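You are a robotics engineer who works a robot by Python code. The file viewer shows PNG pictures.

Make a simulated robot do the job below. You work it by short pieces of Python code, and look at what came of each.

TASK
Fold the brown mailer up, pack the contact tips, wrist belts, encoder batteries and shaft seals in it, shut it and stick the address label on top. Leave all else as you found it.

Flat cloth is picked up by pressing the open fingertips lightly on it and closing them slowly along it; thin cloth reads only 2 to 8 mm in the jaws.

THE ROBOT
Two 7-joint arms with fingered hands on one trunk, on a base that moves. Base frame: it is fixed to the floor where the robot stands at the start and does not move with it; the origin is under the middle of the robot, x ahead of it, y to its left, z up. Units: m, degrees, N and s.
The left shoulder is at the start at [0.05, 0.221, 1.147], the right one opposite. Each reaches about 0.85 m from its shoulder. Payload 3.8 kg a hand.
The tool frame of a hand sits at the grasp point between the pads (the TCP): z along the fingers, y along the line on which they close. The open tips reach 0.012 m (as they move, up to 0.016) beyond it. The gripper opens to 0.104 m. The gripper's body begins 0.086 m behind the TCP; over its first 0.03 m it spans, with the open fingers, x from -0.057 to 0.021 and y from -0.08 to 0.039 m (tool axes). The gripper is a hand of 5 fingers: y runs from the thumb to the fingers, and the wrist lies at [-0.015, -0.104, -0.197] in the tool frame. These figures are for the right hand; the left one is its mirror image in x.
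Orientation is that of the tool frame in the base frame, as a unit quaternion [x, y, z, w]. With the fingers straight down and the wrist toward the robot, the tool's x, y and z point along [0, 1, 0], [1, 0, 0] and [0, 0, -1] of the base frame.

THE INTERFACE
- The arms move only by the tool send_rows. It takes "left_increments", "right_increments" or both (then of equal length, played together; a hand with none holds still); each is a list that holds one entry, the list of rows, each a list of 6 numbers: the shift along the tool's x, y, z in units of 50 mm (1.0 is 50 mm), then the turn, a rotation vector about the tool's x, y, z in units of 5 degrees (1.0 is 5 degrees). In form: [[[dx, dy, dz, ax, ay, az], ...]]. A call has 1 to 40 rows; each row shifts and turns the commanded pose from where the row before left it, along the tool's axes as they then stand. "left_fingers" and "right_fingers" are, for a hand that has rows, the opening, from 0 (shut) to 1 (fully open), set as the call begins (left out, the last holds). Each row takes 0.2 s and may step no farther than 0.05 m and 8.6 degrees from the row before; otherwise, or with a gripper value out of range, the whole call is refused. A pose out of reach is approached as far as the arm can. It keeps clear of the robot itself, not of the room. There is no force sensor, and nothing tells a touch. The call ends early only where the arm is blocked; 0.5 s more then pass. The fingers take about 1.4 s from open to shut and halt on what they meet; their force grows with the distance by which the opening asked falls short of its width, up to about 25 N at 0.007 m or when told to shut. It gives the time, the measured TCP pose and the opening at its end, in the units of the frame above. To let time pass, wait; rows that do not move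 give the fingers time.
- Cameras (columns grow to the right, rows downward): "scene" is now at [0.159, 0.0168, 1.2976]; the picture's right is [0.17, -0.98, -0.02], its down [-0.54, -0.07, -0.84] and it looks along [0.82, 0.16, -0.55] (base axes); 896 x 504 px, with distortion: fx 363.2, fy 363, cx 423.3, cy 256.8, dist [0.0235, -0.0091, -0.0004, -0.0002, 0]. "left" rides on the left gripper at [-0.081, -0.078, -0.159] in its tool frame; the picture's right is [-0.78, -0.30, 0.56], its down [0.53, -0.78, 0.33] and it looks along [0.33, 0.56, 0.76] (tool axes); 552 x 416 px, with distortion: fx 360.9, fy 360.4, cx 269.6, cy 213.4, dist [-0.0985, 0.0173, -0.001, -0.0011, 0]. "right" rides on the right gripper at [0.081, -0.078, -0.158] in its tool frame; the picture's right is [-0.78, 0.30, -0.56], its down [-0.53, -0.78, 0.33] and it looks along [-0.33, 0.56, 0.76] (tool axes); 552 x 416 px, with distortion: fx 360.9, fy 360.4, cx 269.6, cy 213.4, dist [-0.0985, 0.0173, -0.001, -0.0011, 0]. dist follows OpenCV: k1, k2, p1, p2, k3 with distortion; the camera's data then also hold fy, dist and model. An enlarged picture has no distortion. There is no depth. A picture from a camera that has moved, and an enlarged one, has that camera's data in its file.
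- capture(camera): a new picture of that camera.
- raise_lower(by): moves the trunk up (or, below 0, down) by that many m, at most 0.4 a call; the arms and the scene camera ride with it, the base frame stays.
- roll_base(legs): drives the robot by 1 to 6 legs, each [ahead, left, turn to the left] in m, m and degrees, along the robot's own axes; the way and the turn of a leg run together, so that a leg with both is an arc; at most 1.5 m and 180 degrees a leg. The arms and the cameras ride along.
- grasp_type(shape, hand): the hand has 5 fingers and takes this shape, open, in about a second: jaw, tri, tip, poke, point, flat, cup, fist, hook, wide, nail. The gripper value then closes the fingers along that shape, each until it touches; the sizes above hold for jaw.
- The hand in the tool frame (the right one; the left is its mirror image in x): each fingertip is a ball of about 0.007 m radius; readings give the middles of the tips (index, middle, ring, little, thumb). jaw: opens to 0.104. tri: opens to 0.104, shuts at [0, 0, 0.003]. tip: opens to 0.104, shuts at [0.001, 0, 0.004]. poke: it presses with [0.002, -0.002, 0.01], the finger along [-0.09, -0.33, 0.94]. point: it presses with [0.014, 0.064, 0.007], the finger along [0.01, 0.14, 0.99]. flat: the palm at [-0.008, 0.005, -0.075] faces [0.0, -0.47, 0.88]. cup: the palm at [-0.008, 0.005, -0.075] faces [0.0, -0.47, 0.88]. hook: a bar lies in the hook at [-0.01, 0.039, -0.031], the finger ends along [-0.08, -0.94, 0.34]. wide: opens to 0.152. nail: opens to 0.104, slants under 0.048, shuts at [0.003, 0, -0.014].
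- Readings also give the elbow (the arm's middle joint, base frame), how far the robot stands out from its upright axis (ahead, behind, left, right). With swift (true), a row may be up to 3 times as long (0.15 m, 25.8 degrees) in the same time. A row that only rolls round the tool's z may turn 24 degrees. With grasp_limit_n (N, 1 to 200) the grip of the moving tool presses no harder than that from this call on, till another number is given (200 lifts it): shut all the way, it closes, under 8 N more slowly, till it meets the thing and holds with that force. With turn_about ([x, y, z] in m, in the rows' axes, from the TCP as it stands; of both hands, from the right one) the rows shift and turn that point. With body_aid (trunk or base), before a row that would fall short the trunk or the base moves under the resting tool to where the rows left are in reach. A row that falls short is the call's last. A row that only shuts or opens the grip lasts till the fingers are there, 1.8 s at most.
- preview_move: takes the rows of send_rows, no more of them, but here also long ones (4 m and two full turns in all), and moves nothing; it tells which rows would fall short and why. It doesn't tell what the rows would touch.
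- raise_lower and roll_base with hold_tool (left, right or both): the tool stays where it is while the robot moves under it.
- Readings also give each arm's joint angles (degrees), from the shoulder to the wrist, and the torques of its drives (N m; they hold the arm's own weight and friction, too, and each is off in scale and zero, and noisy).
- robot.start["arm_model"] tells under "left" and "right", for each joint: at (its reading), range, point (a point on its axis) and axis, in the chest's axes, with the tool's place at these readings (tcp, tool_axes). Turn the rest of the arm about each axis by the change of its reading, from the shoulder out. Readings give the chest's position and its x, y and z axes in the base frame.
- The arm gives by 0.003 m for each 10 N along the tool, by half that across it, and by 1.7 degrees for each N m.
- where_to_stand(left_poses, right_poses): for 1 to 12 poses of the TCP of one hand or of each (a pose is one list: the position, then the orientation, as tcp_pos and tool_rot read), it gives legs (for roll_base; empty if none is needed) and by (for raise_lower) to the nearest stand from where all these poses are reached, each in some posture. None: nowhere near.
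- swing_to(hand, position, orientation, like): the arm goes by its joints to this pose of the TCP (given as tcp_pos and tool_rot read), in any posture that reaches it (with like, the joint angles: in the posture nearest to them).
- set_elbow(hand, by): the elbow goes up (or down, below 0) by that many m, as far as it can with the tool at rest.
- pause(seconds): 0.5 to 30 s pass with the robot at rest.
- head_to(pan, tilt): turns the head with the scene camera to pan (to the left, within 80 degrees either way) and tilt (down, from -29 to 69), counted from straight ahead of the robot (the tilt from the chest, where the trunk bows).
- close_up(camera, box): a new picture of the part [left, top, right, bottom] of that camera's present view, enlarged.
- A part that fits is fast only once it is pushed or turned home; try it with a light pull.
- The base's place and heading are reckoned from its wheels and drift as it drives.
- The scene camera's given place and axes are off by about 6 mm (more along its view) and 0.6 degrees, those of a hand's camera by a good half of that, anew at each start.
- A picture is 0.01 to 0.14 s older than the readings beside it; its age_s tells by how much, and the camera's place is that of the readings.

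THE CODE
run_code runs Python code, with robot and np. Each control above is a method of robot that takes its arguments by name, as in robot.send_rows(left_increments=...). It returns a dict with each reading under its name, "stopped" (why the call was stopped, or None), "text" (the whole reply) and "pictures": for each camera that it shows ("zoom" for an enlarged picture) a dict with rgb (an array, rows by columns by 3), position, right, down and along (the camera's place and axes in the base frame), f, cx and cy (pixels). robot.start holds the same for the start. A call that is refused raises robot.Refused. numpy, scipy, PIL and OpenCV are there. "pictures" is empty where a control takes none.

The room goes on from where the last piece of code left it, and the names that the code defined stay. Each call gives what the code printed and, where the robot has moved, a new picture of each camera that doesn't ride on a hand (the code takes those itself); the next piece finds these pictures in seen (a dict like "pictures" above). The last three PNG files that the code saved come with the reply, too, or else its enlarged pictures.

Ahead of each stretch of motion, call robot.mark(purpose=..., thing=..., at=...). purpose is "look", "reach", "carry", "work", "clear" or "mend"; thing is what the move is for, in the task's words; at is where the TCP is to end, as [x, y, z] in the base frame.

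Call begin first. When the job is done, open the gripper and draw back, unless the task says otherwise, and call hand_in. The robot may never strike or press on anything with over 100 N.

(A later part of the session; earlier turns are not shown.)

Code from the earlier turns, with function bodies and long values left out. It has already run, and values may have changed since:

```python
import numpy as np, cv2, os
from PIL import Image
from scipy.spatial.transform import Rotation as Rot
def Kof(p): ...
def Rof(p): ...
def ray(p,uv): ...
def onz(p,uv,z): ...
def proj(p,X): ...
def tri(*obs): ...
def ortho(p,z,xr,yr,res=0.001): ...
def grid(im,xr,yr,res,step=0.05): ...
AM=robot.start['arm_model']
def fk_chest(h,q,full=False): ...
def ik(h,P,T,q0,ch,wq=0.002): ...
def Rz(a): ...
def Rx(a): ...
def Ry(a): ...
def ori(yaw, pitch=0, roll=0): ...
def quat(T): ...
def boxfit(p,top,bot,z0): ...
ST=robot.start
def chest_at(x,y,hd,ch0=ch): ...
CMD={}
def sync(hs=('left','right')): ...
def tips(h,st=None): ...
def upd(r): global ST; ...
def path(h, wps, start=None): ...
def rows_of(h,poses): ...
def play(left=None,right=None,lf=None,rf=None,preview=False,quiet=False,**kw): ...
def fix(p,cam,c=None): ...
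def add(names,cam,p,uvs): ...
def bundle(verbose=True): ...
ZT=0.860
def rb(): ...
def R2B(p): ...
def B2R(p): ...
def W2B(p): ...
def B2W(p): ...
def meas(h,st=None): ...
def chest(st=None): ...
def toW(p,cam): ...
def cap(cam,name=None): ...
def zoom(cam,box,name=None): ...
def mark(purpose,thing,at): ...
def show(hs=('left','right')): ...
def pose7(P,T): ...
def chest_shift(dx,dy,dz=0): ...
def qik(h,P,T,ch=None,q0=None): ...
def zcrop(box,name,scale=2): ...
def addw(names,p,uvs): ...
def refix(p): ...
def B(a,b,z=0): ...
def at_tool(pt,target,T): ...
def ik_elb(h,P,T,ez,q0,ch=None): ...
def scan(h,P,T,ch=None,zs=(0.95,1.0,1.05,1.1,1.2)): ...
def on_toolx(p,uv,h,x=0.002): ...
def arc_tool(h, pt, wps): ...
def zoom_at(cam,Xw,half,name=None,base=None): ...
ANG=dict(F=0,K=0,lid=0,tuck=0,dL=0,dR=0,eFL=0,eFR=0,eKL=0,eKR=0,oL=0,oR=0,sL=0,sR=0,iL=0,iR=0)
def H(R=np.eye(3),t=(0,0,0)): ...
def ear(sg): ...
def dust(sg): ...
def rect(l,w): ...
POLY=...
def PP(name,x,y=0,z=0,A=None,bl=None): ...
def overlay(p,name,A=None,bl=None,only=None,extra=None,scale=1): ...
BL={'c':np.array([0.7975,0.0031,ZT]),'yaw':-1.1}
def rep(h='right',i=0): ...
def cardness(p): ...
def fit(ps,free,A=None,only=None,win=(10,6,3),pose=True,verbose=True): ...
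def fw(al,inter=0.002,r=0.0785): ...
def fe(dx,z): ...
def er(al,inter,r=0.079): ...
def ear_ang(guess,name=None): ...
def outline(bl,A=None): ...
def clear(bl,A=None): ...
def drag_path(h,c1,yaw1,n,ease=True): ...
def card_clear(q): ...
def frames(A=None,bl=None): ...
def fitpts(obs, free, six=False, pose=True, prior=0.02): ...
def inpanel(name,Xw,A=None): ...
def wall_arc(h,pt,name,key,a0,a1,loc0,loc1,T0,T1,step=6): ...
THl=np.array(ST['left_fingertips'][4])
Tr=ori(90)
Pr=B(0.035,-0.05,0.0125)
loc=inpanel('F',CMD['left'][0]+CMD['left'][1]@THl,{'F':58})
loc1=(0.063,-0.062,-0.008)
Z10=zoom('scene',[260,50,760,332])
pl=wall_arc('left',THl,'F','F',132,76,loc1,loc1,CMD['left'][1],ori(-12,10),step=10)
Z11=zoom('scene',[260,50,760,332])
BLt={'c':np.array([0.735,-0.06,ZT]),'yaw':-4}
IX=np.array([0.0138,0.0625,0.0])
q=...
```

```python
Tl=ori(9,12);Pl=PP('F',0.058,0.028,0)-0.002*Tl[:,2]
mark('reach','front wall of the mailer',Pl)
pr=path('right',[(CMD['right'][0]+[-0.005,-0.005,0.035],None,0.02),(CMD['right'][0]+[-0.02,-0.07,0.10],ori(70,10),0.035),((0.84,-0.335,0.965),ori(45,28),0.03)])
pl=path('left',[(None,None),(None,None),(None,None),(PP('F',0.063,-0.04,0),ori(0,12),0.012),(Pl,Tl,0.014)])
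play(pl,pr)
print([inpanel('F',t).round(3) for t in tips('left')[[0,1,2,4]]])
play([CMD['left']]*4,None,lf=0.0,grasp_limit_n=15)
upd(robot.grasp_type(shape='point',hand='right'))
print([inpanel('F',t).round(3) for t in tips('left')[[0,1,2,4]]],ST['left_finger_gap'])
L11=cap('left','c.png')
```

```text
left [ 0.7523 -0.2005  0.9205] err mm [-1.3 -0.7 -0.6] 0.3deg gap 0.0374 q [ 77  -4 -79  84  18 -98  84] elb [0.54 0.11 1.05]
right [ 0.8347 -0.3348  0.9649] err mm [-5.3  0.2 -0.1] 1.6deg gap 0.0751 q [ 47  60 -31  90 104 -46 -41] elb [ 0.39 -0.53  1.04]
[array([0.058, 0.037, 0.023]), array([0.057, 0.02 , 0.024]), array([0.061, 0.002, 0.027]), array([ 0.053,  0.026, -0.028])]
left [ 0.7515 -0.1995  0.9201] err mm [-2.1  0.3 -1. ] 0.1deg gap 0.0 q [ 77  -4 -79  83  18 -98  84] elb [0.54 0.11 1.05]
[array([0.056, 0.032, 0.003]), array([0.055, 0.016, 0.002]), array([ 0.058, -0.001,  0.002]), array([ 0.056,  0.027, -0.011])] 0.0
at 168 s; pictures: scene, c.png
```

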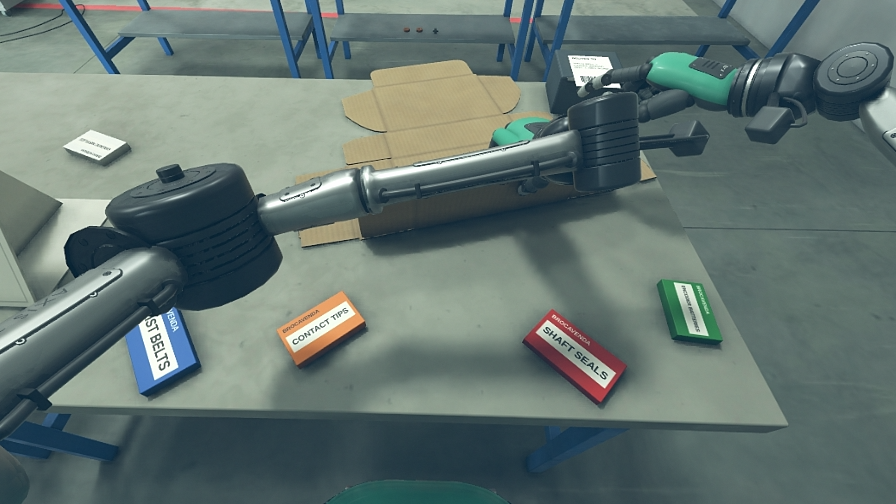

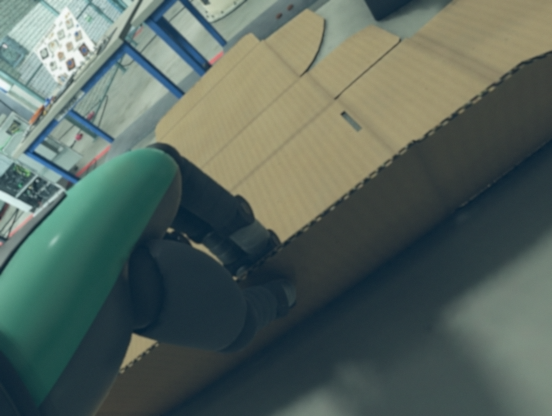

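```python
c0=BL['c'].copy();y0=BL['yaw'];PIN=(Rz(-y0)@(CMD['left'][0]-c0),Rz(-y0)@CMD['left'][1])
def pin_pose(cx,cy,yaw,dz): return np.array([cx,cy,ZT+dz])+Rz(yaw)@PIN[0],Rz(yaw)@PIN[1]
P1,T1=pin_pose(0.738,-0.06,-3,0.03)
mark('carry','brown mailer',P1)
pl=path('left',[(CMD['left'][0]+[-0.003,0.003,0.02],None,0.008),(P1,T1,0.018,3)])
play(pl,None)
Z12=zoom('scene',[220,50,720,332],'a.png');L12=cap('left','b.png');R12=cap('right','c.png')
```

```text
left [ 0.645  -0.083   0.9504] err mm [-0.5  0.1 -0.7] 0.3deg gap 0.0 q [ 82  29 -82 130  29 -98  84] elb [0.53 0.28 1.08]
at 171 s; pictures: scene, a.png, b.png, c.png
```

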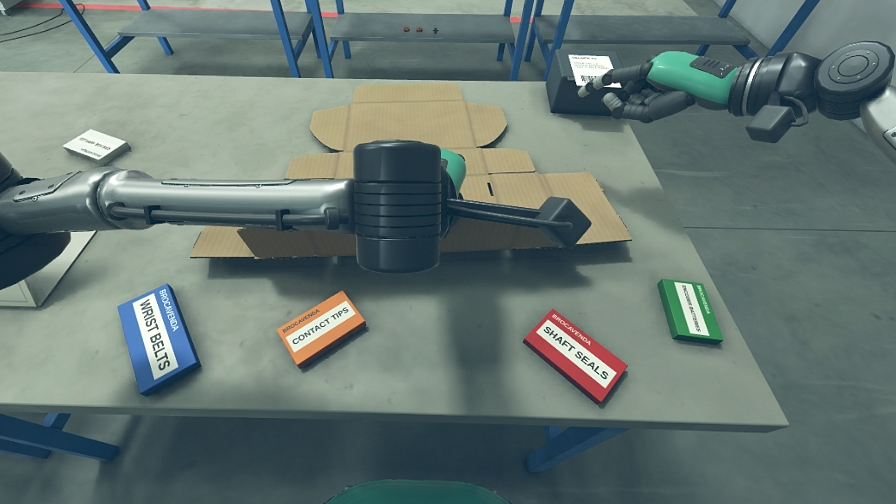

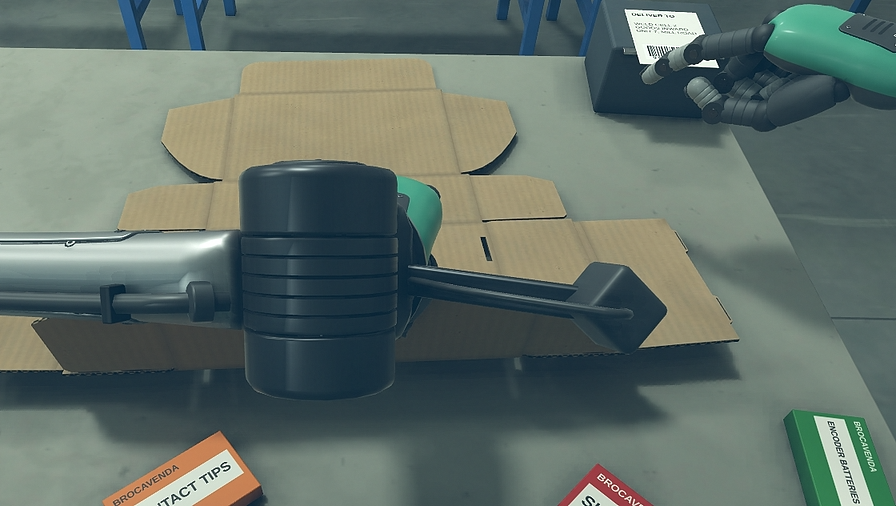

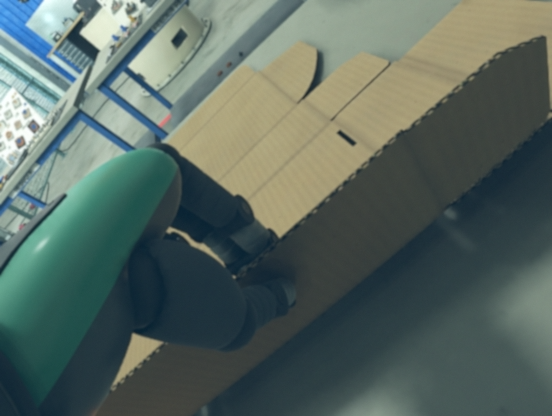

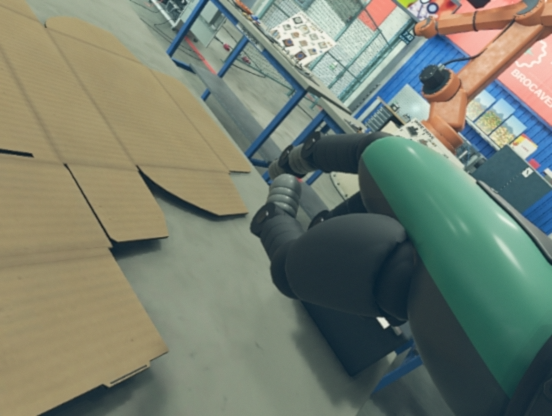

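```python
pl=path('left',[(CMD['left'][0]+[0,0,0.035],ori(-8,19),0.012,3)])
mark('work','brown mailer',pl[-1][0])
play(pl,None)
Z12=zoom('scene',[300,60,660,262],'a.png');R12=cap('right','c.png');L12=cap('left')
```

```text
left [ 0.6445 -0.0837  0.9861] err mm [-1.  -0.5 -0. ] 0.2deg gap 0.0 q [  84   29  -81  134   25 -101   85] elb [0.53 0.27 1.09]
at 172 s; pictures: scene, a.png, c.png
```

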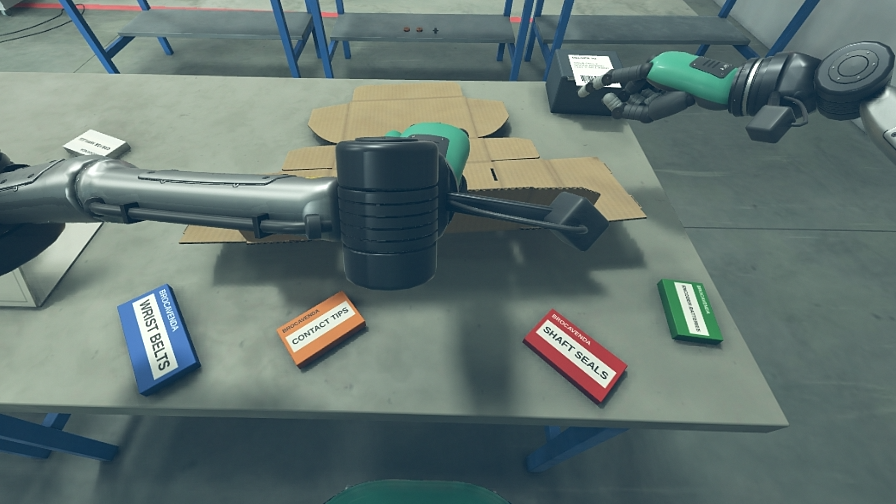

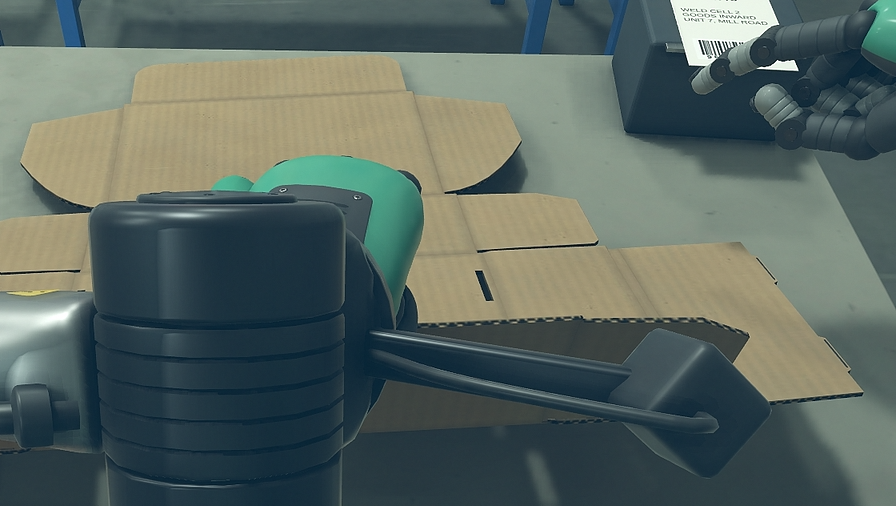

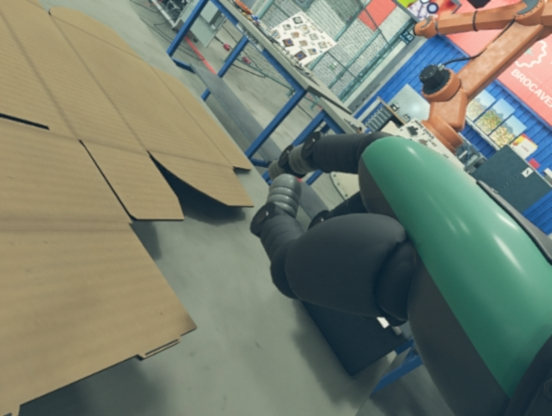

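```python
BL.update(c=np.array([0.735,-0.06,0.91]),yaw=0,pitch=8,roll=0)
obs=[(Z12,'base',0.0447,-0.1218,(484,285)),(Z12,'iR',0.0767,0.0785,(740,242)),(Z12,'iR',0.0767,-0.0785,(863,393)),(Z12,'eKR',0.079,0.061,(576,199)),(Z12,'K',0.0785,-0.1257,(456,195)),(Z12,'base',0.0855,-0.1257,(476,251)),
(Z12,'dR',0.07,0.07,(522,141)),(Z12,'dR',0.07,0.132,(505,103)),(Z12,'dL',0.07,-0.07,(20,161)),(Z12,'dL',0.07,-0.132,(32,123)),(Z12,'lid',0.164,-0.114,(412,91)),(Z12,'lid',0.164,0.114,(129,102)),
(R12,'iR',0.0767,0.0785,(197,328)),(R12,'eKR',0.079,0.061,(183,219)),(R12,'dR',0.07,0.07,(223,205)),(R12,'dR',0.07,0.132,(253,205)),(R12,'base',0.0855,-0.1257,(79,140)),(R12,'lid',0,-0.118,(148,151)),(R12,'lid',0,0.118,(50,11))]
fitpts(obs[:-1],['K','lid','oR','dR'],six=True,prior=0.3)
for x,y in ((0.02,0.007),(0.045,0.03),(0.06,0.053),(0.07,0.07),(0.07,0.1)): print(x,y,PP('dR',x,y,-0.0015).round(4))
print('ear',PP('eKR',0.079,0.061,-0.0015).round(4),PP('eKR',0.055,0.0726,-0.0015).round(4));print(tips('right')[[0,4]].round(3))
overlay(R12,'c.png')
```

```text
c [ 0.7304 -0.0474  0.9136] ypr [ 4.  10.7 -0.8] {'K': 2.1, 'lid': 2.6, 'oR': 0.4, 'dR': 0.6} res [1.  2.9 0.4 3.  0.6 1.4 1.7 2.4 1.7 0.6 2.8 0.6 2.5 1.8 6.  2.8 2.4 0.8]
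0.02 0.007 [ 0.9092 -0.173   0.8872]
0.045 0.03 [ 0.9339 -0.1963  0.8854]
0.06 0.053 [ 0.9578 -0.2096  0.8834]
0.07 0.07 [ 0.9755 -0.2184  0.8819]
0.07 0.1 [ 1.0052 -0.2162  0.8788]
ear [ 0.8883 -0.2414  0.8915] [ 0.898  -0.2166  0.8894]
[[ 0.866 -0.286  0.993]
 [ 0.833 -0.312  1.003]]
at 172 s; pictures: c.png
```

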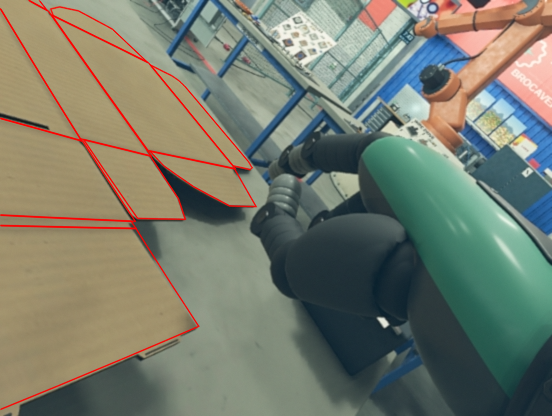

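```python
def hand_spheres(h,ft,slant=None):
    ft=np.array(ft,float).copy()
    if h=='left': ft[:,0]*=-1
    S=[];A=lambda n,p,r:S.append((n,np.array(p,float),r))
    w=np.array([-0.015,-0.104,-0.197]);ax=np.array([0,0.6,0.8])
    A('wrist',w,0.047);A('flange',w+0.058*ax,0.037);A('flange',w+0.082*ax,0.032)
    for x in (0.005,-0.018,-0.04):
        for s in (0,0.33,0.66,1): A('palm',(x,-0.035+0.058*s,-0.116+0.033*s),0.017)
    for i,(mx,my,mz) in enumerate(((0.012,0.032,-0.076),(-0.009,0.034,-0.076),(-0.029,0.030,-0.078),(-0.047,0.022,-0.083))):
        m=np.array([mx,my,mz]);t=ft[i];L=np.array([0.043,0.026,0.017])*(0.85 if i==3 else 1)
        d=t-m;D=np.hypot(d[1],d[2]);best=None
        for k in np.radians(np.arange(0,110,3)):
            a=np.array([0,k,1.75*k]);v=np.array([(L*np.sin(-a)).sum(),(L*np.cos(a)).sum()])
            e=abs(np.linalg.norm(v)-D)
            if best is None or e<best[0]: best=(e,a,np.arctan2(d[1],d[2])-np.arctan2(v[0],v[1]))
        a=best[2]-best[1];J=[m]
        for j in range(2): J.append(J[-1]+[d[0]*L[j]/L.sum(),L[j]*np.sin(a[j]),L[j]*np.cos(a[j])])
        n='f%d'%i
        A(n,(J[0]+J[1])/2,0.0095);A(n,J[1],0.010);A(n,(J[1]+J[2])/2,0.008);A(n,J[2],0.0085);A(n+'tip',t,0.007)
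    t=ft[4];s=np.radians(slant if slant is not None else np.interp(t[1],[-0.07,-0.059,-0.041,-0.008,0.033],[0,12,33,42,75]))
    ip=t-0.022*np.array([0,np.sin(s),np.cos(s)]);b=np.array([0.002,-0.028,-0.092]);mc=ip+(b-ip)*0.36+[0,-0.008,0]
    A('thtip',t,0.008);A('thip',ip,0.0098);A('th',(ip+mc)/2,0.009);A('th',mc,0.012);A('th',(mc+b)/2+[0,-0.003,0],0.018);A('th',b,0.018)
    c=np.array([0.081,-0.078,-0.158])-0.012*np.array([-0.33,0.56,0.76]);A('cam',c,0.028);A('cam',(0.05,-0.09,-0.175),0.013)
    N=[s[0] for s in S];P=np.array([s[1] for s in S]);R=np.array([s[2] for s in S])
    if h=='left': P[:,0]*=-1
    return N,P,R
def jaw_tips(h,gap):
    d=gap/2+0.0075;ft=np.array([[0.006,d,0.004],[-0.011,d,0.004],[-0.028,d+0.001,0],[-0.042,d,-0.014],[0,-d,0.003]])
    if h=='left': ft[:,0]*=-1
    return ft
def panel_dist(W,R,A=None,bl=None,skip=()):
    f=frames(A,bl);out={}
    for k,poly in POLY.items():
        if k in skip: continue
        M=f[k];L=(W-M[:3,3])@M[:3,:3];o=np.array(poly);q=L[:,:2];dm=np.full(len(W),9.);sg=[]
        for i in range(len(o)):
            a,b=o[i],o[(i+1)%len(o)];t=np.clip((q-a)@(b-a)/((b-a)@(b-a)),0,1);dm=np.minimum(dm,np.linalg.norm(q-a-t[:,None]*(b-a),axis=1));sg.append((b-a)[0]*(q-a)[:,1]-(b-a)[1]*(q-a)[:,0])
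        sg=np.array(sg);ins=(sg>=0).all(0)|(sg<=0).all(0);dm[ins]=0
        out[k]=np.hypot(dm,L[:,2])-R-0.0015
    out['table']=np.where((W[:,0]>0.44)&(W[:,1]>-0.47),W[:,2]-R-ZT,9)
    return out
def near(HS,P,T,A=None,bl=None,lim=0.008,ignore=(),skip=()):
    N,Q,R=HS;d=panel_dist(P+Q@T.T,R,A,bl,skip);r={}
    for k,v in d.items():
        for n,x in zip(N,v):
            if x<lim and n not in ignore: r[n+'-'+k]=min(r.get(n+'-'+k,99),int(round(x*1000)))
    return r
def hh(HS1,p1,HS2,p2):
    a=p1[0]+HS1[1]@p1[1].T;b=p2[0]+HS2[1]@p2[1].T;d=np.linalg.norm(a[:,None]-b[None],axis=2)-HS1[2][:,None]-HS2[2][None];i,j=np.unravel_index(d.argmin(),d.shape)
    return HS1[0][i],HS2[0][j],int(round(d.min()*1000))
def draw_hands(p,name):
    im=p['rgb'].copy()
    for h in('left','right'):
        N,Q,R=hand_spheres(h,ST[h+'_fingertips']);P,T=meas(h);W=P+Q@T.T
        for w,r,uv in zip(W,R,proj(p,W)):
            z=(w-p['position'])@p['along']
            if z>0.05 and abs(uv).max()<5000: cv2.circle(im,(int(uv[0]),int(uv[1])),int(p['f']*r/z),(255,255,0),1)
    Image.fromarray(im).save(name)
draw_hands(zoom('scene',[560,20,896,209]),'a.png');draw_hands(cap('right'),'b.png');draw_hands(cap('left'),'c.png')
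```

```text
at 172 s; pictures: a.png, b.png, c.png
```

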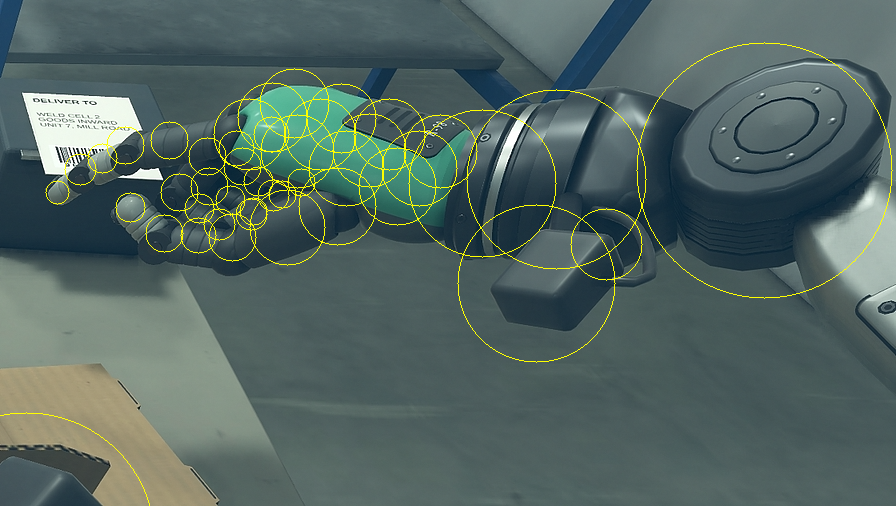

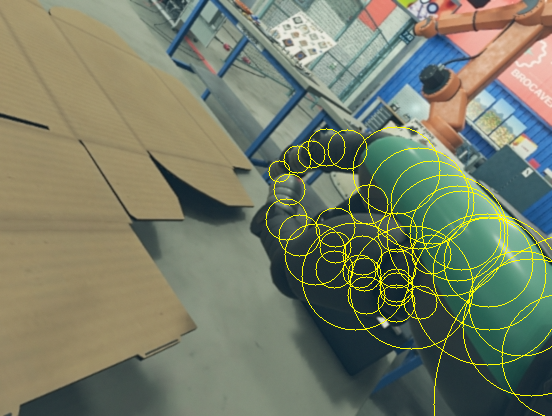

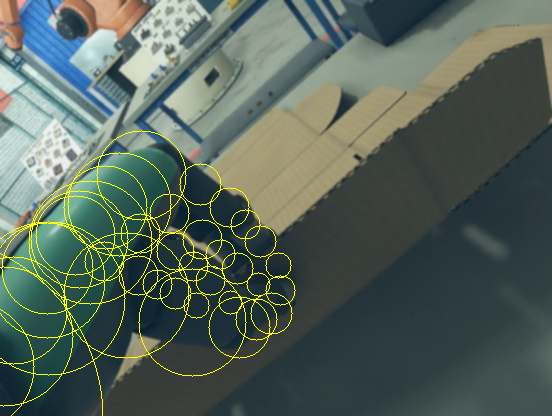

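```python
import itertools,time
BLt={'c':np.array([0.737,-0.047,ZT]),'yaw':2}
def shoulder(h,ch=None):
    c,C=ch or chest();return c+C@np.array(AM[h]['point'][1])
ch2=chest_shift(0.05,0.03)
def feas(h,HS,pt,target,A,bl,oris,ch,lim=0.004,ignore=('thtip',),dmax=0.595,other=None,skip=()):
    N,Q,R=HS;keep=np.array([n not in ignore for n in N]);sh=shoulder(h,ch)
    Ts=np.array([o[1] for o in oris]);P=np.array(target)-Ts@pt
    dw=np.linalg.norm(P+Ts@Q[0]-sh,axis=1);ok=(dw<dmax)&(dw>0.25)
    idx=np.where(ok)[0]
    W=(P[idx,None]+np.einsum('nij,kj->nki',Ts[idx],Q[keep]));n,k=W.shape[:2]
    d=np.min([v.reshape(n,k).min(1) for v in panel_dist(W.reshape(-1,3),np.tile(R[keep],n),A,bl,skip).values()],axis=0)
    if other is not None:
        dd=(np.linalg.norm(W[:,:,None]-other[0][None,None],axis=3)-R[keep][None,:,None]-other[1][None,None]).min((1,2));d=np.minimum(d,dd-0.01)
    return [(oris[i],x) for i,x in zip(idx,d) if x>lim]
def dp(layers,T0=None,wc=300):
    prev=None;back=[]
    for L in layers:
        Rs=Rot.from_matrix(np.array([o[0][1] for o in L])).as_quat();c=np.array([max(0,0.012-o[1])*wc*10+(abs(o[0][0][2])*0.05) for o in L])
        if prev is None:
            cost=c+(0 if T0 is None else (np.degrees(2*np.arccos(np.clip(abs(Rs@Rot.from_matrix(T0).as_quat()),0,1))))**2/60);back.append(None)
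        else:
            D=np.degrees(2*np.arccos(np.clip(abs(Rs@prev[0].T),0,1)))**2/30+prev[1][None];back.append(D.argmin(1));cost=D.min(1)+c
        prev=(Rs,cost)
    i=int(np.argmin(prev[1]));out=[]
    for L,b in zip(layers[::-1],back[::-1]):
        out.append(L[i]);i=b[i] if b is not None else None
    return out[::-1]
ORI_R=[((y,p,r),ori(y,p,r)) for y in range(15,136,10) for p in range(-10,71,10) for r in range(-60,101,10)]
for gap in (0.05,0.085):
    ft=jaw_tips('right',gap);HS=hand_spheres('right',ft);lay=[];tg=[]
    als=(6,20,40,60,80,100,118,135)
    for al in als:
        A={**ANG,'K':al,'lid':min(14,al*0.3),'dR':min(10,al*0.3),'oR':0,'F':84};t=PP('dR',0.054,0.09,-0.0095,A,BLt);tg.append(t)
        lay.append(feas('right',HS,ft[4],t,A,BLt,ORI_R,ch2,lim=0.001,ignore=('thtip',)))
    print(gap,[len(l) for l in lay])
    if all(lay):
        q=np.array([50,45,-40,70,90,-50,-50.])
        for al,t,(o,d) in zip(als,tg,dp(lay)): print(al,o[0],round(d,3),end=' ');q=qik('right',at_tool(ft[4],t,o[1]),o[1],ch2,q)
```

```text
0.05 [0, 0, 1, 18, 55, 249, 455, 592]
0.085 [0, 0, 2, 3, 128, 408, 675, 846]
at 172 s; pictures: none, as the robot has not moved
```

```python
ft=jaw_tips('right',0.05);HS=hand_spheres('right',ft)
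for al in (6,20,40):
    A={**ANG,'K':al,'lid':min(14,al*0.3),'dR':min(10,al*0.3),'oR':0,'F':84};t=PP('dR',0.054,0.075,-0.0105,A,BLt)
    for o in ((35,45,0),(50,45,0),(50,50,20),(65,45,20),(50,50,40)):
        T=ori(*o);P=at_tool(ft[4],t,T);print(al,o,t.round(3),np.linalg.norm(P+T@HS[1][0]-shoulder('right',ch2)).round(3),near(HS,P,T,A,BLt,lim=0.004))
```

```text
6 (35, 45, 0) [ 0.982 -0.211  0.871] 0.552 {'thtip-dR': 1, 'thip-dR': -6, 'th-dR': 3, 'thtip-table': 3}
6 (50, 45, 0) [ 0.982 -0.211  0.871] 0.592 {'thtip-dR': 1, 'thip-dR': -4, 'thtip-table': 3}
6 (50, 50, 20) [ 0.982 -0.211  0.871] 0.661 {'thtip-dR': 1, 'thip-dR': -1, 'thtip-table': 3, 'thip-table': 3}
6 (65, 45, 20) [ 0.982 -0.211  0.871] 0.708 {'thtip-dR': 1, 'thip-dR': -2, 'thtip-table': 3}
6 (50, 50, 40) [ 0.982 -0.211  0.871] 0.731 {'thtip-dR': 1, 'thip-dR': 2, 'wrist-table': 2, 'thtip-table': 3, 'thip-table': 1}
20 (35, 45, 0) [ 0.972 -0.212  0.917] 0.529 {'f1tip-dR': 3, 'f2tip-dR': 3, 'thtip-dR': 1, 'thip-dR': -9}
20 (50, 45, 0) [ 0.972 -0.212  0.917] 0.57 {'thtip-dR': 1, 'thip-dR': -6}
20 (50, 50, 20) [ 0.972 -0.212  0.917] 0.638 {'f2tip-dR': 1, 'thtip-dR': 1, 'thip-dR': -2}
20 (65, 45, 20) [ 0.972 -0.212  0.917] 0.687 {'f2tip-dR': 1, 'f3tip-dR': 0, 'thtip-dR': 1, 'thip-dR': -1}
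20 (50, 50, 40) [ 0.972 -0.212  0.917] 0.707 {'f2tip-dR': -4, 'f3tip-dR': 2, 'thtip-dR': 1, 'thip-dR': 2}
40 (35, 45, 0) [ 0.936 -0.213  0.971] 0.482 {'f0-dR': -3, 'f0tip-dR': -3, 'f1-dR': -4, 'thtip-dR': 1, 'thip-dR': -7}
40 (50, 45, 0) [ 0.936 -0.213  0.971] 0.525 {'f0tip-dR': -6, 'f1-dR': -8, 'f1tip-dR': 0, 'thtip-dR': 1, 'thip-dR': -9}
40 (50, 50, 20) [ 0.936 -0.213  0.971] 0.592 {'f0tip-dR': 0, 'f1-dR': -8, 'f1tip-dR': -2, 'thtip-dR': 1, 'thip-dR': -4}
40 (65, 45, 20) [ 0.936 -0.213  0.971] 0.643 {'f1-dR': -5, 'f1tip-dR': -6, 'f2-dR': 0, 'thtip-dR': 1, 'thip-dR': 0}
40 (50, 50, 40) [ 0.936 -0.213  0.971] 0.661 {'f0-dR': 3, 'f0tip-dR': 1, 'f1-dR': -6, 'f1tip-dR': -1, 'thtip-dR': 1, 'thip-dR': 2}
at 172 s; pictures: none, as the robot has not moved
```

```python
ft=jaw_tips('right',0.08);HS=hand_spheres('right',ft);THr=ft[4]
for o in ((30,45,0),(36,46,0),(40,42,0)):
    T=ori(*o)
    for t in ((0.945,-0.232,0.90),(0.948,-0.228,0.869),(0.972,-0.198,0.869)):
        P=at_tool(THr,t,T);print(o,t,np.linalg.norm(P+T@HS[1][0]-shoulder('right')).round(3),near(HS,P,T,lim=0.01))
qik('right',at_tool(THr,(0.972,-0.198,0.869),ori(34,45)),ori(34,45));print(inpanel('dR',(0.972,-0.198,0.869)))
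```

```text
(30, 45, 0) (0.945, -0.232, 0.9) 0.548 {}
(30, 45, 0) (0.948, -0.228, 0.869) 0.56 {'wrist-iR': 10, 'thtip-table': 1, 'thip-table': 7}
(30, 45, 0) (0.972, -0.198, 0.869) 0.581 {'thtip-dR': 5, 'thip-dR': -2, 'th-dR': -2, 'thtip-table': 1, 'thip-table': 7}
(36, 46, 0) (0.945, -0.232, 0.9) 0.561 {}
(36, 46, 0) (0.948, -0.228, 0.869) 0.572 {'wrist-iR': 10, 'thtip-table': 1, 'thip-table': 6}
(36, 46, 0) (0.972, -0.198, 0.869) 0.592 {'thtip-dR': 5, 'thip-dR': -2, 'th-dR': 0, 'thtip-table': 1, 'thip-table': 6}
(40, 42, 0) (0.945, -0.232, 0.9) 0.572 {}
(40, 42, 0) (0.948, -0.228, 0.869) 0.582 {'thtip-table': 1, 'thip-table': 8}
(40, 42, 0) (0.972, -0.198, 0.869) 0.603 {'thtip-dR': 5, 'thip-dR': -3, 'th-dR': 0, 'thtip-table': 1, 'thip-table': 8}
right [ 0.998 -0.18   0.905] [ 59.  18. -32.  50. 103. -25. -69.] err 0.000 0.0 elbow [ 0.5  -0.36  0.99] wrist [ 0.83 -0.31  0.97]
[ 0.04911849  0.06936287 -0.0140321 ]
at 172 s; pictures: none, as the robot has not moved
```

```python
Tr=ori(35,45)
mark('reach','lid and back wall of the mailer',at_tool(THr,(0.970,-0.198,0.870),Tr))
upd(robot.grasp_type(shape='jaw',hand='right'))
pr=arc_tool('right',THr,[((0.935,-0.243,0.925),Tr,0.03),((0.946,-0.230,0.872),None,0.014),((0.969,-0.199,0.870),None,0.01)])
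play(None,pr,rf=0.77);rep('right',4)
R12=cap('right','c.png')
P1,T1=pin_pose(0.738,-0.06,-3,0.0)
mark('carry','brown mailer',P1)
play(path('left',[(P1+[0,0,0.002],ori(-8,9),0.012,3)]),None)
Z12=zoom('scene',[300,60,720,297],'a.png');R13=cap('right','b.png')
```

```text
right [ 0.9919 -0.1851  0.9053] err mm [-2.9 -4.1 -0.4] 1.6deg gap 0.0795 q [ 56  19 -31  54  98 -25 -64] elb [ 0.5  -0.36  0.98]
[ 0.     -0.048   0.0028] [ 0.9651 -0.2026  0.8694] [16.87, 0.99, 4.73, 5.31, 0.56, 0.68, -0.04]
left [ 0.6446 -0.0842  0.9227] err mm [-0.9 -1.  -0.4] 0.3deg gap 0.0 q [ 79  29 -83 128  29 -95  84] elb [0.53 0.27 1.06]
at 178 s; pictures: scene, c.png, a.png, b.png
```

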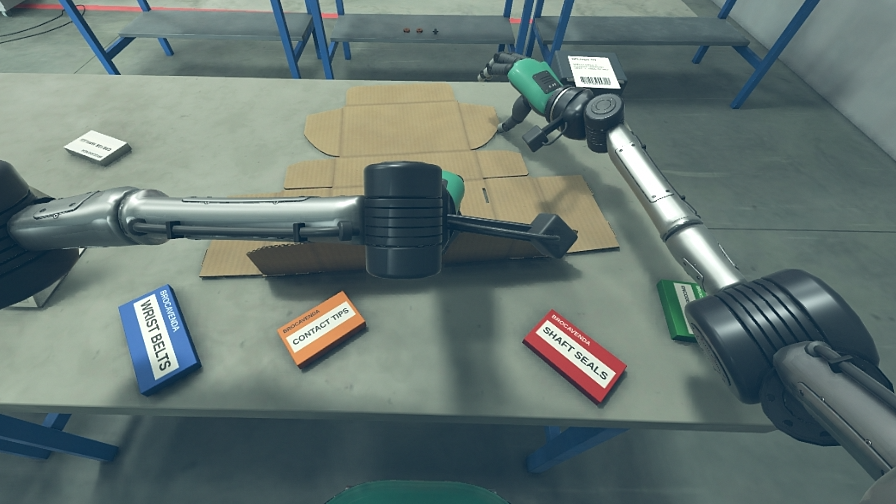

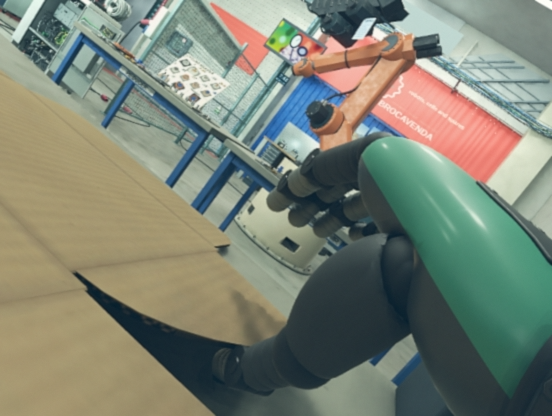

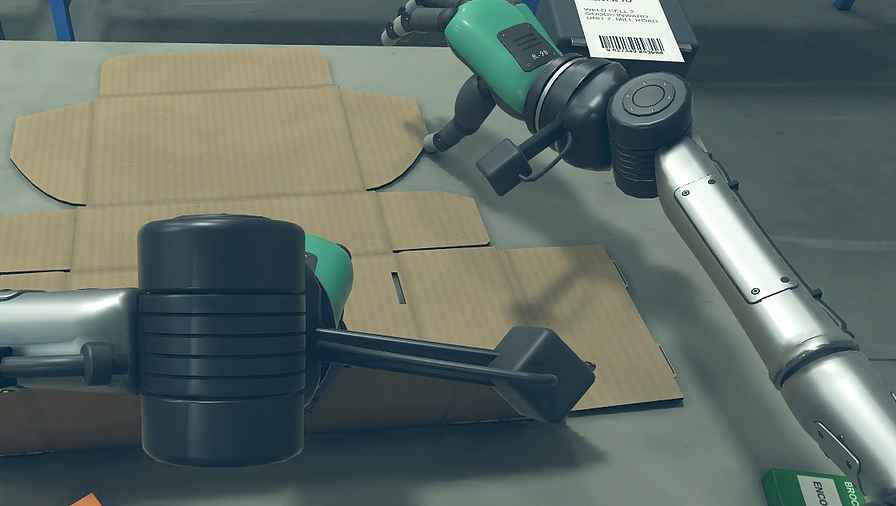

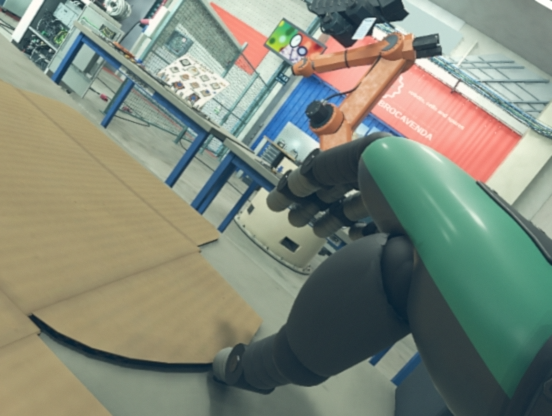

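```python
sync(['right'])
mark('mend','lid and back wall of the mailer',at_tool(THr,(0.94,-0.26,0.885),Tr))
pr=arc_tool('right',THr,[((0.94,-0.262,0.90),Tr,0.02)])
pl=path('left',[(None,None),(None,None),(P1+[0,0.003,0.082],ori(-17,19),0.014,3)])
play(pl,pr)
Z12=zoom('scene',[300,60,660,262],'a.png');R12=cap('right','c.png')
```

```text
left [ 0.6455 -0.0814  1.0019] err mm [-0.  -1.2 -1.2] 0.1deg gap 0.0 q [ 85  35 -78 136  30 -90  78] elb [0.52 0.3  1.1 ]
right [ 0.9649 -0.2441  0.9353] err mm [-0.8 -0.1 -0.4] 0.2deg gap 0.0787 q [ 54  30 -30  64 101 -29 -59] elb [ 0.47 -0.42  0.98]
at 181 s; pictures: scene, a.png, c.png
```

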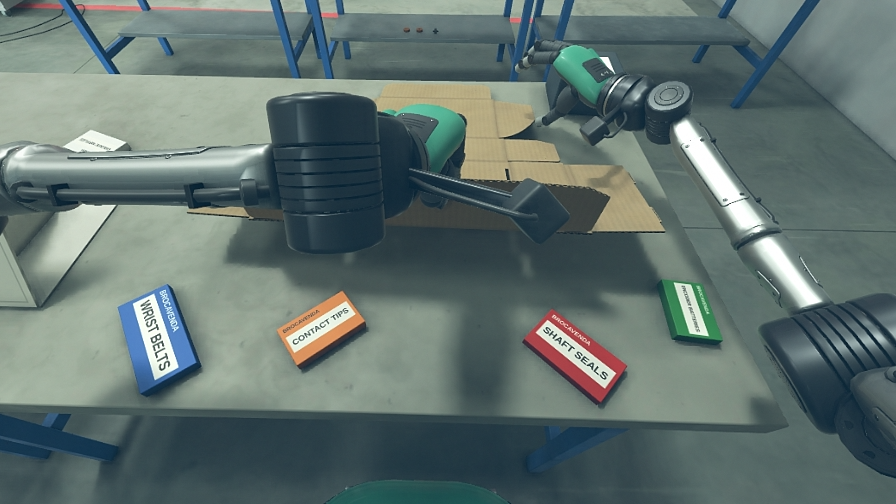

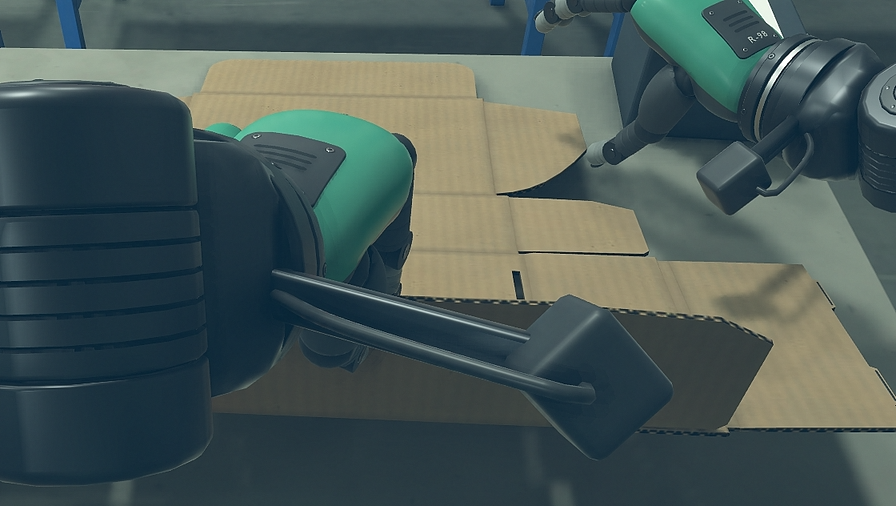

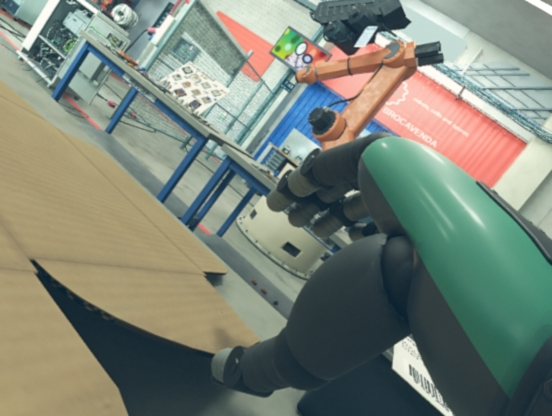

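```python
BL.update(c=np.array([0.73,-0.065,0.925]),yaw=-4,pitch=12,roll=0)
obs=[(Z12,'iR',0.0767,0.0785,(803,264)),(Z12,'eKR',0.079,0.061,(634,210)),(Z12,'K',0.0785,-0.1257,(508,197)),(Z12,'base',0.0855,-0.1257,(518,253)),(Z12,'oR',0.08,-0.0855,(727,433)),
(Z12,'dR',0.07,0.07,(587,148)),(Z12,'dR',0.07,0.132,(575,114)),(Z12,'lid',0.164,-0.114,(479,98)),(Z12,'lid',0.164,0.114,(196,93)),(Z12,'lid',0,-0.118,(496,194)),
(R12,'lid',0,-0.118,(30,260)),(R12,'lid',0.164,-0.114,(203,273)),(R12,'eKR',0.055,0.0726,(118,388))]
fitpts(obs,['K','lid'],six=True,prior=0.3)
for x,y in ((0.045,0.03),(0.06,0.053),(0.07,0.07),(0.07,0.1)): print(x,y,PP('dR',x,y,-0.0015).round(4))
overlay(R12,'c.png')
ft=jaw_tips('right',0.042);HS=hand_spheres('right',ft);THr=ft[4];HS0=hand_spheres('right',jaw_tips('right',0.003))
Tr=ori(38,46)
for x,y in ((0.058,0.064),(0.06,0.075)):
    t=PP('dR',x,y,0);t[2]=0.872;P=at_tool(THr,t,Tr);print(t.round(3),near(HS,P,Tr,lim=0.01),near(HS0,P,Tr,lim=0.01),inpanel('dR',P+Tr@[0,0,0.003]).round(3));qik('right',P,Tr)
```

```text
c [ 0.7304 -0.0572  0.9248] ypr [-3.8 10.6 -2.1] {'K': -0.0, 'lid': 2.7} res [1.  2.4 0.4 0.5 0.9 2.7 2.3 1.  1.7 2.1 2.3 2.7 1.2]
0.045 0.03 [ 0.9119 -0.2323  0.8967]
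0.06 0.053 [ 0.9338 -0.2487  0.8942]
0.07 0.07 [ 0.95   -0.2598  0.8923]
0.07 0.1 [ 0.9797 -0.2617  0.8882]
[ 0.945 -0.247  0.872] {'cam-oR': -3, 'cam-sR': -5, 'wrist-iR': -5, 'cam-iR': -6, 'thtip-table': 4, 'thip-table': 5} {'f0tip-dR': -1, 'f1tip-dR': 0, 'f2tip-dR': 4, 'thtip-dR': -3, 'thip-dR': -3, 'th-dR': 4, 'cam-oR': -3, 'cam-sR': -5, 'wrist-iR': -5, 'cam-iR': -6} [0.045 0.079 0.001]
right [ 0.959 -0.237  0.895] [ 50.  25. -25.  58. 107. -34. -74.] err 0.000 0.0 elbow [ 0.47 -0.39  0.96] wrist [ 0.8  -0.38  0.96]
[ 0.956 -0.25   0.872] {'cam-oR': 0, 'cam-sR': -3, 'wrist-iR': 0, 'cam-iR': -4, 'thtip-table': 4, 'thip-table': 5} {'f0tip-dR': 0, 'f1tip-dR': 1, 'f2tip-dR': 5, 'thtip-dR': -5, 'thip-dR': -4, 'th-dR': -1, 'cam-oR': 0, 'cam-sR': -3, 'wrist-iR': 0, 'cam-iR': -4} [0.047 0.09  0.002]
right [ 0.97  -0.239  0.895] [ 53.  23. -24.  53. 108. -36. -77.] err 0.000 0.0 elbow [ 0.48 -0.39  0.97] wrist [ 0.81 -0.38  0.96]
at 181 s; pictures: c.png
```

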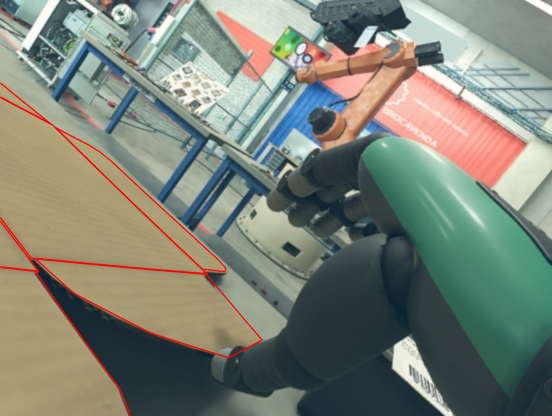

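```python
Tr=ori(38,39);t=PP('dR',0.06,0.072,0);t[2]=0.877;P=at_tool(THr,t,Tr);print(near(HS,P,Tr,lim=0.01))
mark('reach','lid and back wall of the mailer',P)
d=Rz(50)@[1,0,0]
pr=arc_tool('right',THr,[(t-0.032*d+[0,0,0.018],Tr,0.008),(t-0.028*d,None,0.01),(t,None,0.01)])
play(None,pr,rf=0.41);rep('right',4)
R12=cap('right','c.png')
play(None,path('right',[(P+[0,0,0.003],None,0.001)]),rf=0.07,grasp_limit_n=8);print(tips('right')[[0,1,4]].round(3))
Z12=zoom('scene',[420,60,660,195],'a.png');R13=cap('right','b.png')
```

```text
{'thtip-dR': 6, 'thip-dR': 5, 'thtip-table': 9}
right [ 0.969  -0.2363  0.8975] err mm [0.3 1.1 0.2] 0.4deg gap 0.0425 q [ 57  26 -32  55 100 -35 -63] elb [ 0.49 -0.4   0.99]
[-0.0004 -0.0291  0.0041] [ 0.9536 -0.2491  0.8759] [16.85, 2.8, 5.53, 5.55, 0.77, 0.71, 0.03]
right [ 0.9683 -0.2375  0.901 ] err mm [-0.4 -0.1  0.7] 0.5deg gap 0.015 q [ 57  27 -32  55 100 -35 -63] elb [ 0.49 -0.4   0.99]
[[ 0.972 -0.227  0.904]
 [ 0.984 -0.239  0.907]
 [ 0.961 -0.244  0.891]]
at 185 s; pictures: scene, c.png, a.png, b.png
```

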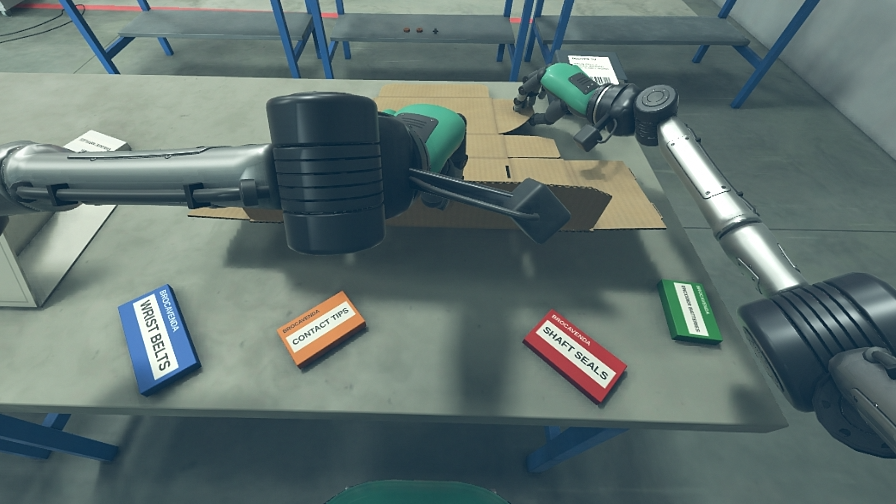

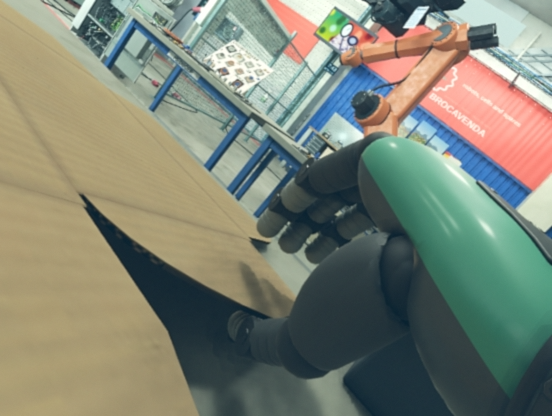

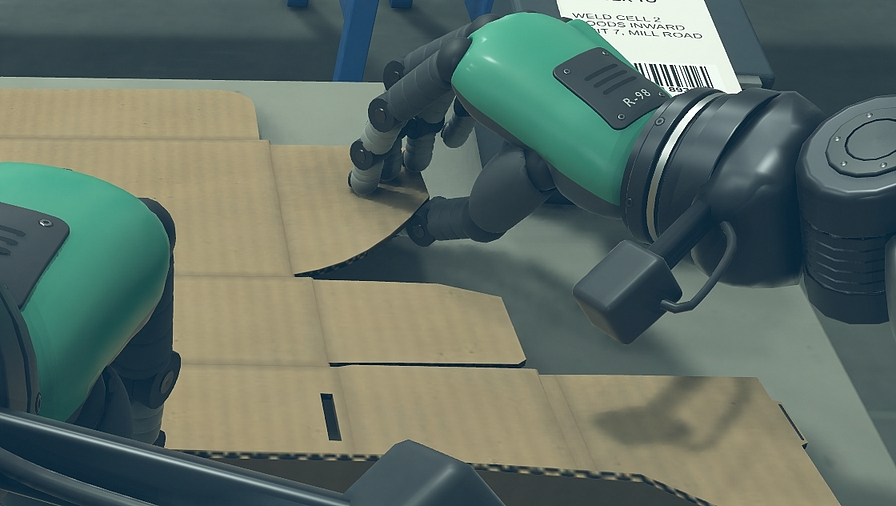

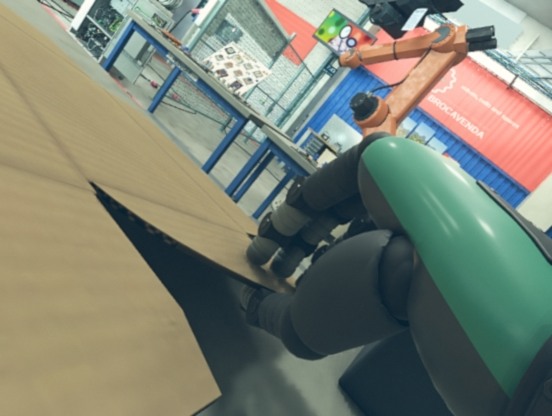

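```python
Pd=CMD['left'][0].copy();Pd[0]=0.634;Pd[2]=0.921
mark('carry','brown mailer',Pd)
play(path('left',[(Pd,ori(-14,8),0.014,3)]),None)
play([CMD['left']]*2,None,lf=0.4,quiet=True)
BL.update(c=np.array([0.733,-0.057,ZT]),yaw=-3.8,pitch=0,roll=0)
Tl=ori(-58);Pl=B(0.012,0.025,0.0125)
mark('reach','base of the mailer',Pl)
pl=path('left',[(Pd+[0,0,0.045],None,0.02),(Pl+[-0.02,0,0.10],ori(-45,3),0.03),(Pl+[0,0,0.05],Tl,0.03)])
play(pl,None)
Z12=zoom('scene',[220,50,720,332],'a.png')
```

```text
left [ 0.6327 -0.081   0.9207] err mm [-1.3 -0.9 -0.3] 0.1deg gap 0.0 q [ 79  33 -83 131  31 -90  79] elb [0.52 0.29 1.06]
left [ 0.7475 -0.0324  0.9215] err mm [ 0.8  0.5 -1. ] 0.2deg gap 0.04 q [ 81  39 -74 100  78 -60   0] elb [0.51 0.32 1.08]
at 191 s; pictures: scene, a.png
```

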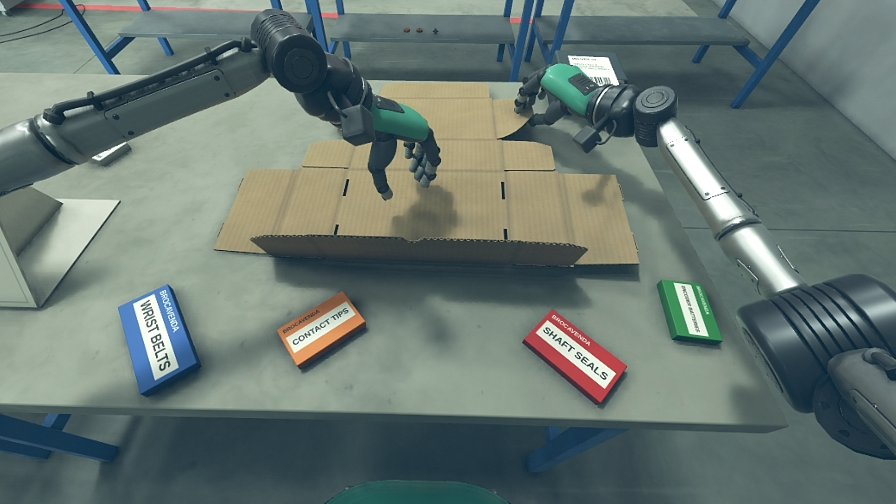

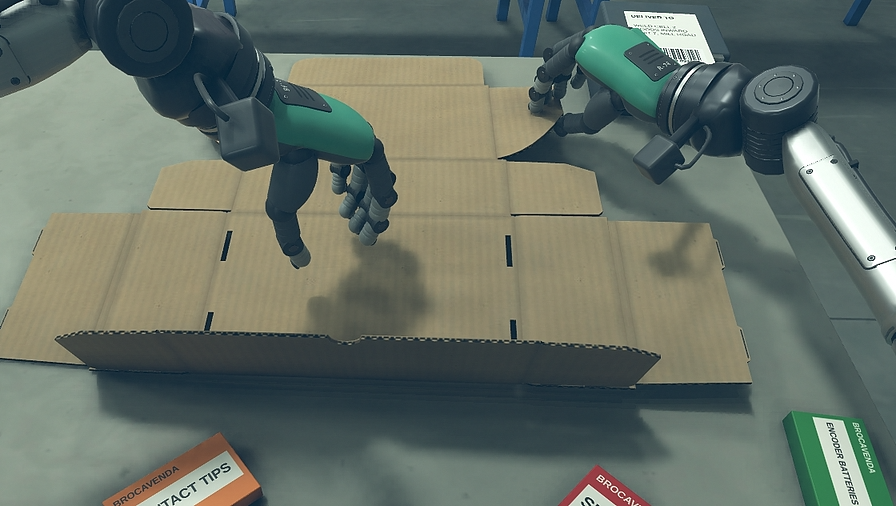

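```python
mark('work','base of the mailer',Pl)
play(path('left',[(Pl+[0,0,0.006],None,0.011),(Pl+[0,0,-0.007],None,0.0045)]),None,lf=0.78,grasp_limit_n=15)
print(tips('left')[[0,1,4]].round(4))
ANG.update(K=8,lid=0,dR=10,oR=0)
Z12=zoom('scene',[220,50,720,332]);fit(Z12,['F','K','lid'],win=(10,6,4,3),only=[k for k in POLY if k!='dR']);overlay(Z12,'a.png');R13=cap('right','b.png')
```

```text
left [ 0.7466 -0.0347  0.8733] err mm [-0.1 -1.8  7.8] 0.5deg gap 0.0819 q [ 76  39 -75  98  74 -55  -2] elb [0.5  0.32 1.06]
[[ 0.7647 -0.0762  0.8688]
 [ 0.7814 -0.0696  0.8709]
 [ 0.7217  0.0066  0.8691]]
fit c [ 0.7358 -0.0628] yaw -3.43 {'F': 78.2, 'K': 5.0, 'lid': 7.5} n 180 med 0.40
at 193 s; pictures: scene, a.png, b.png
```

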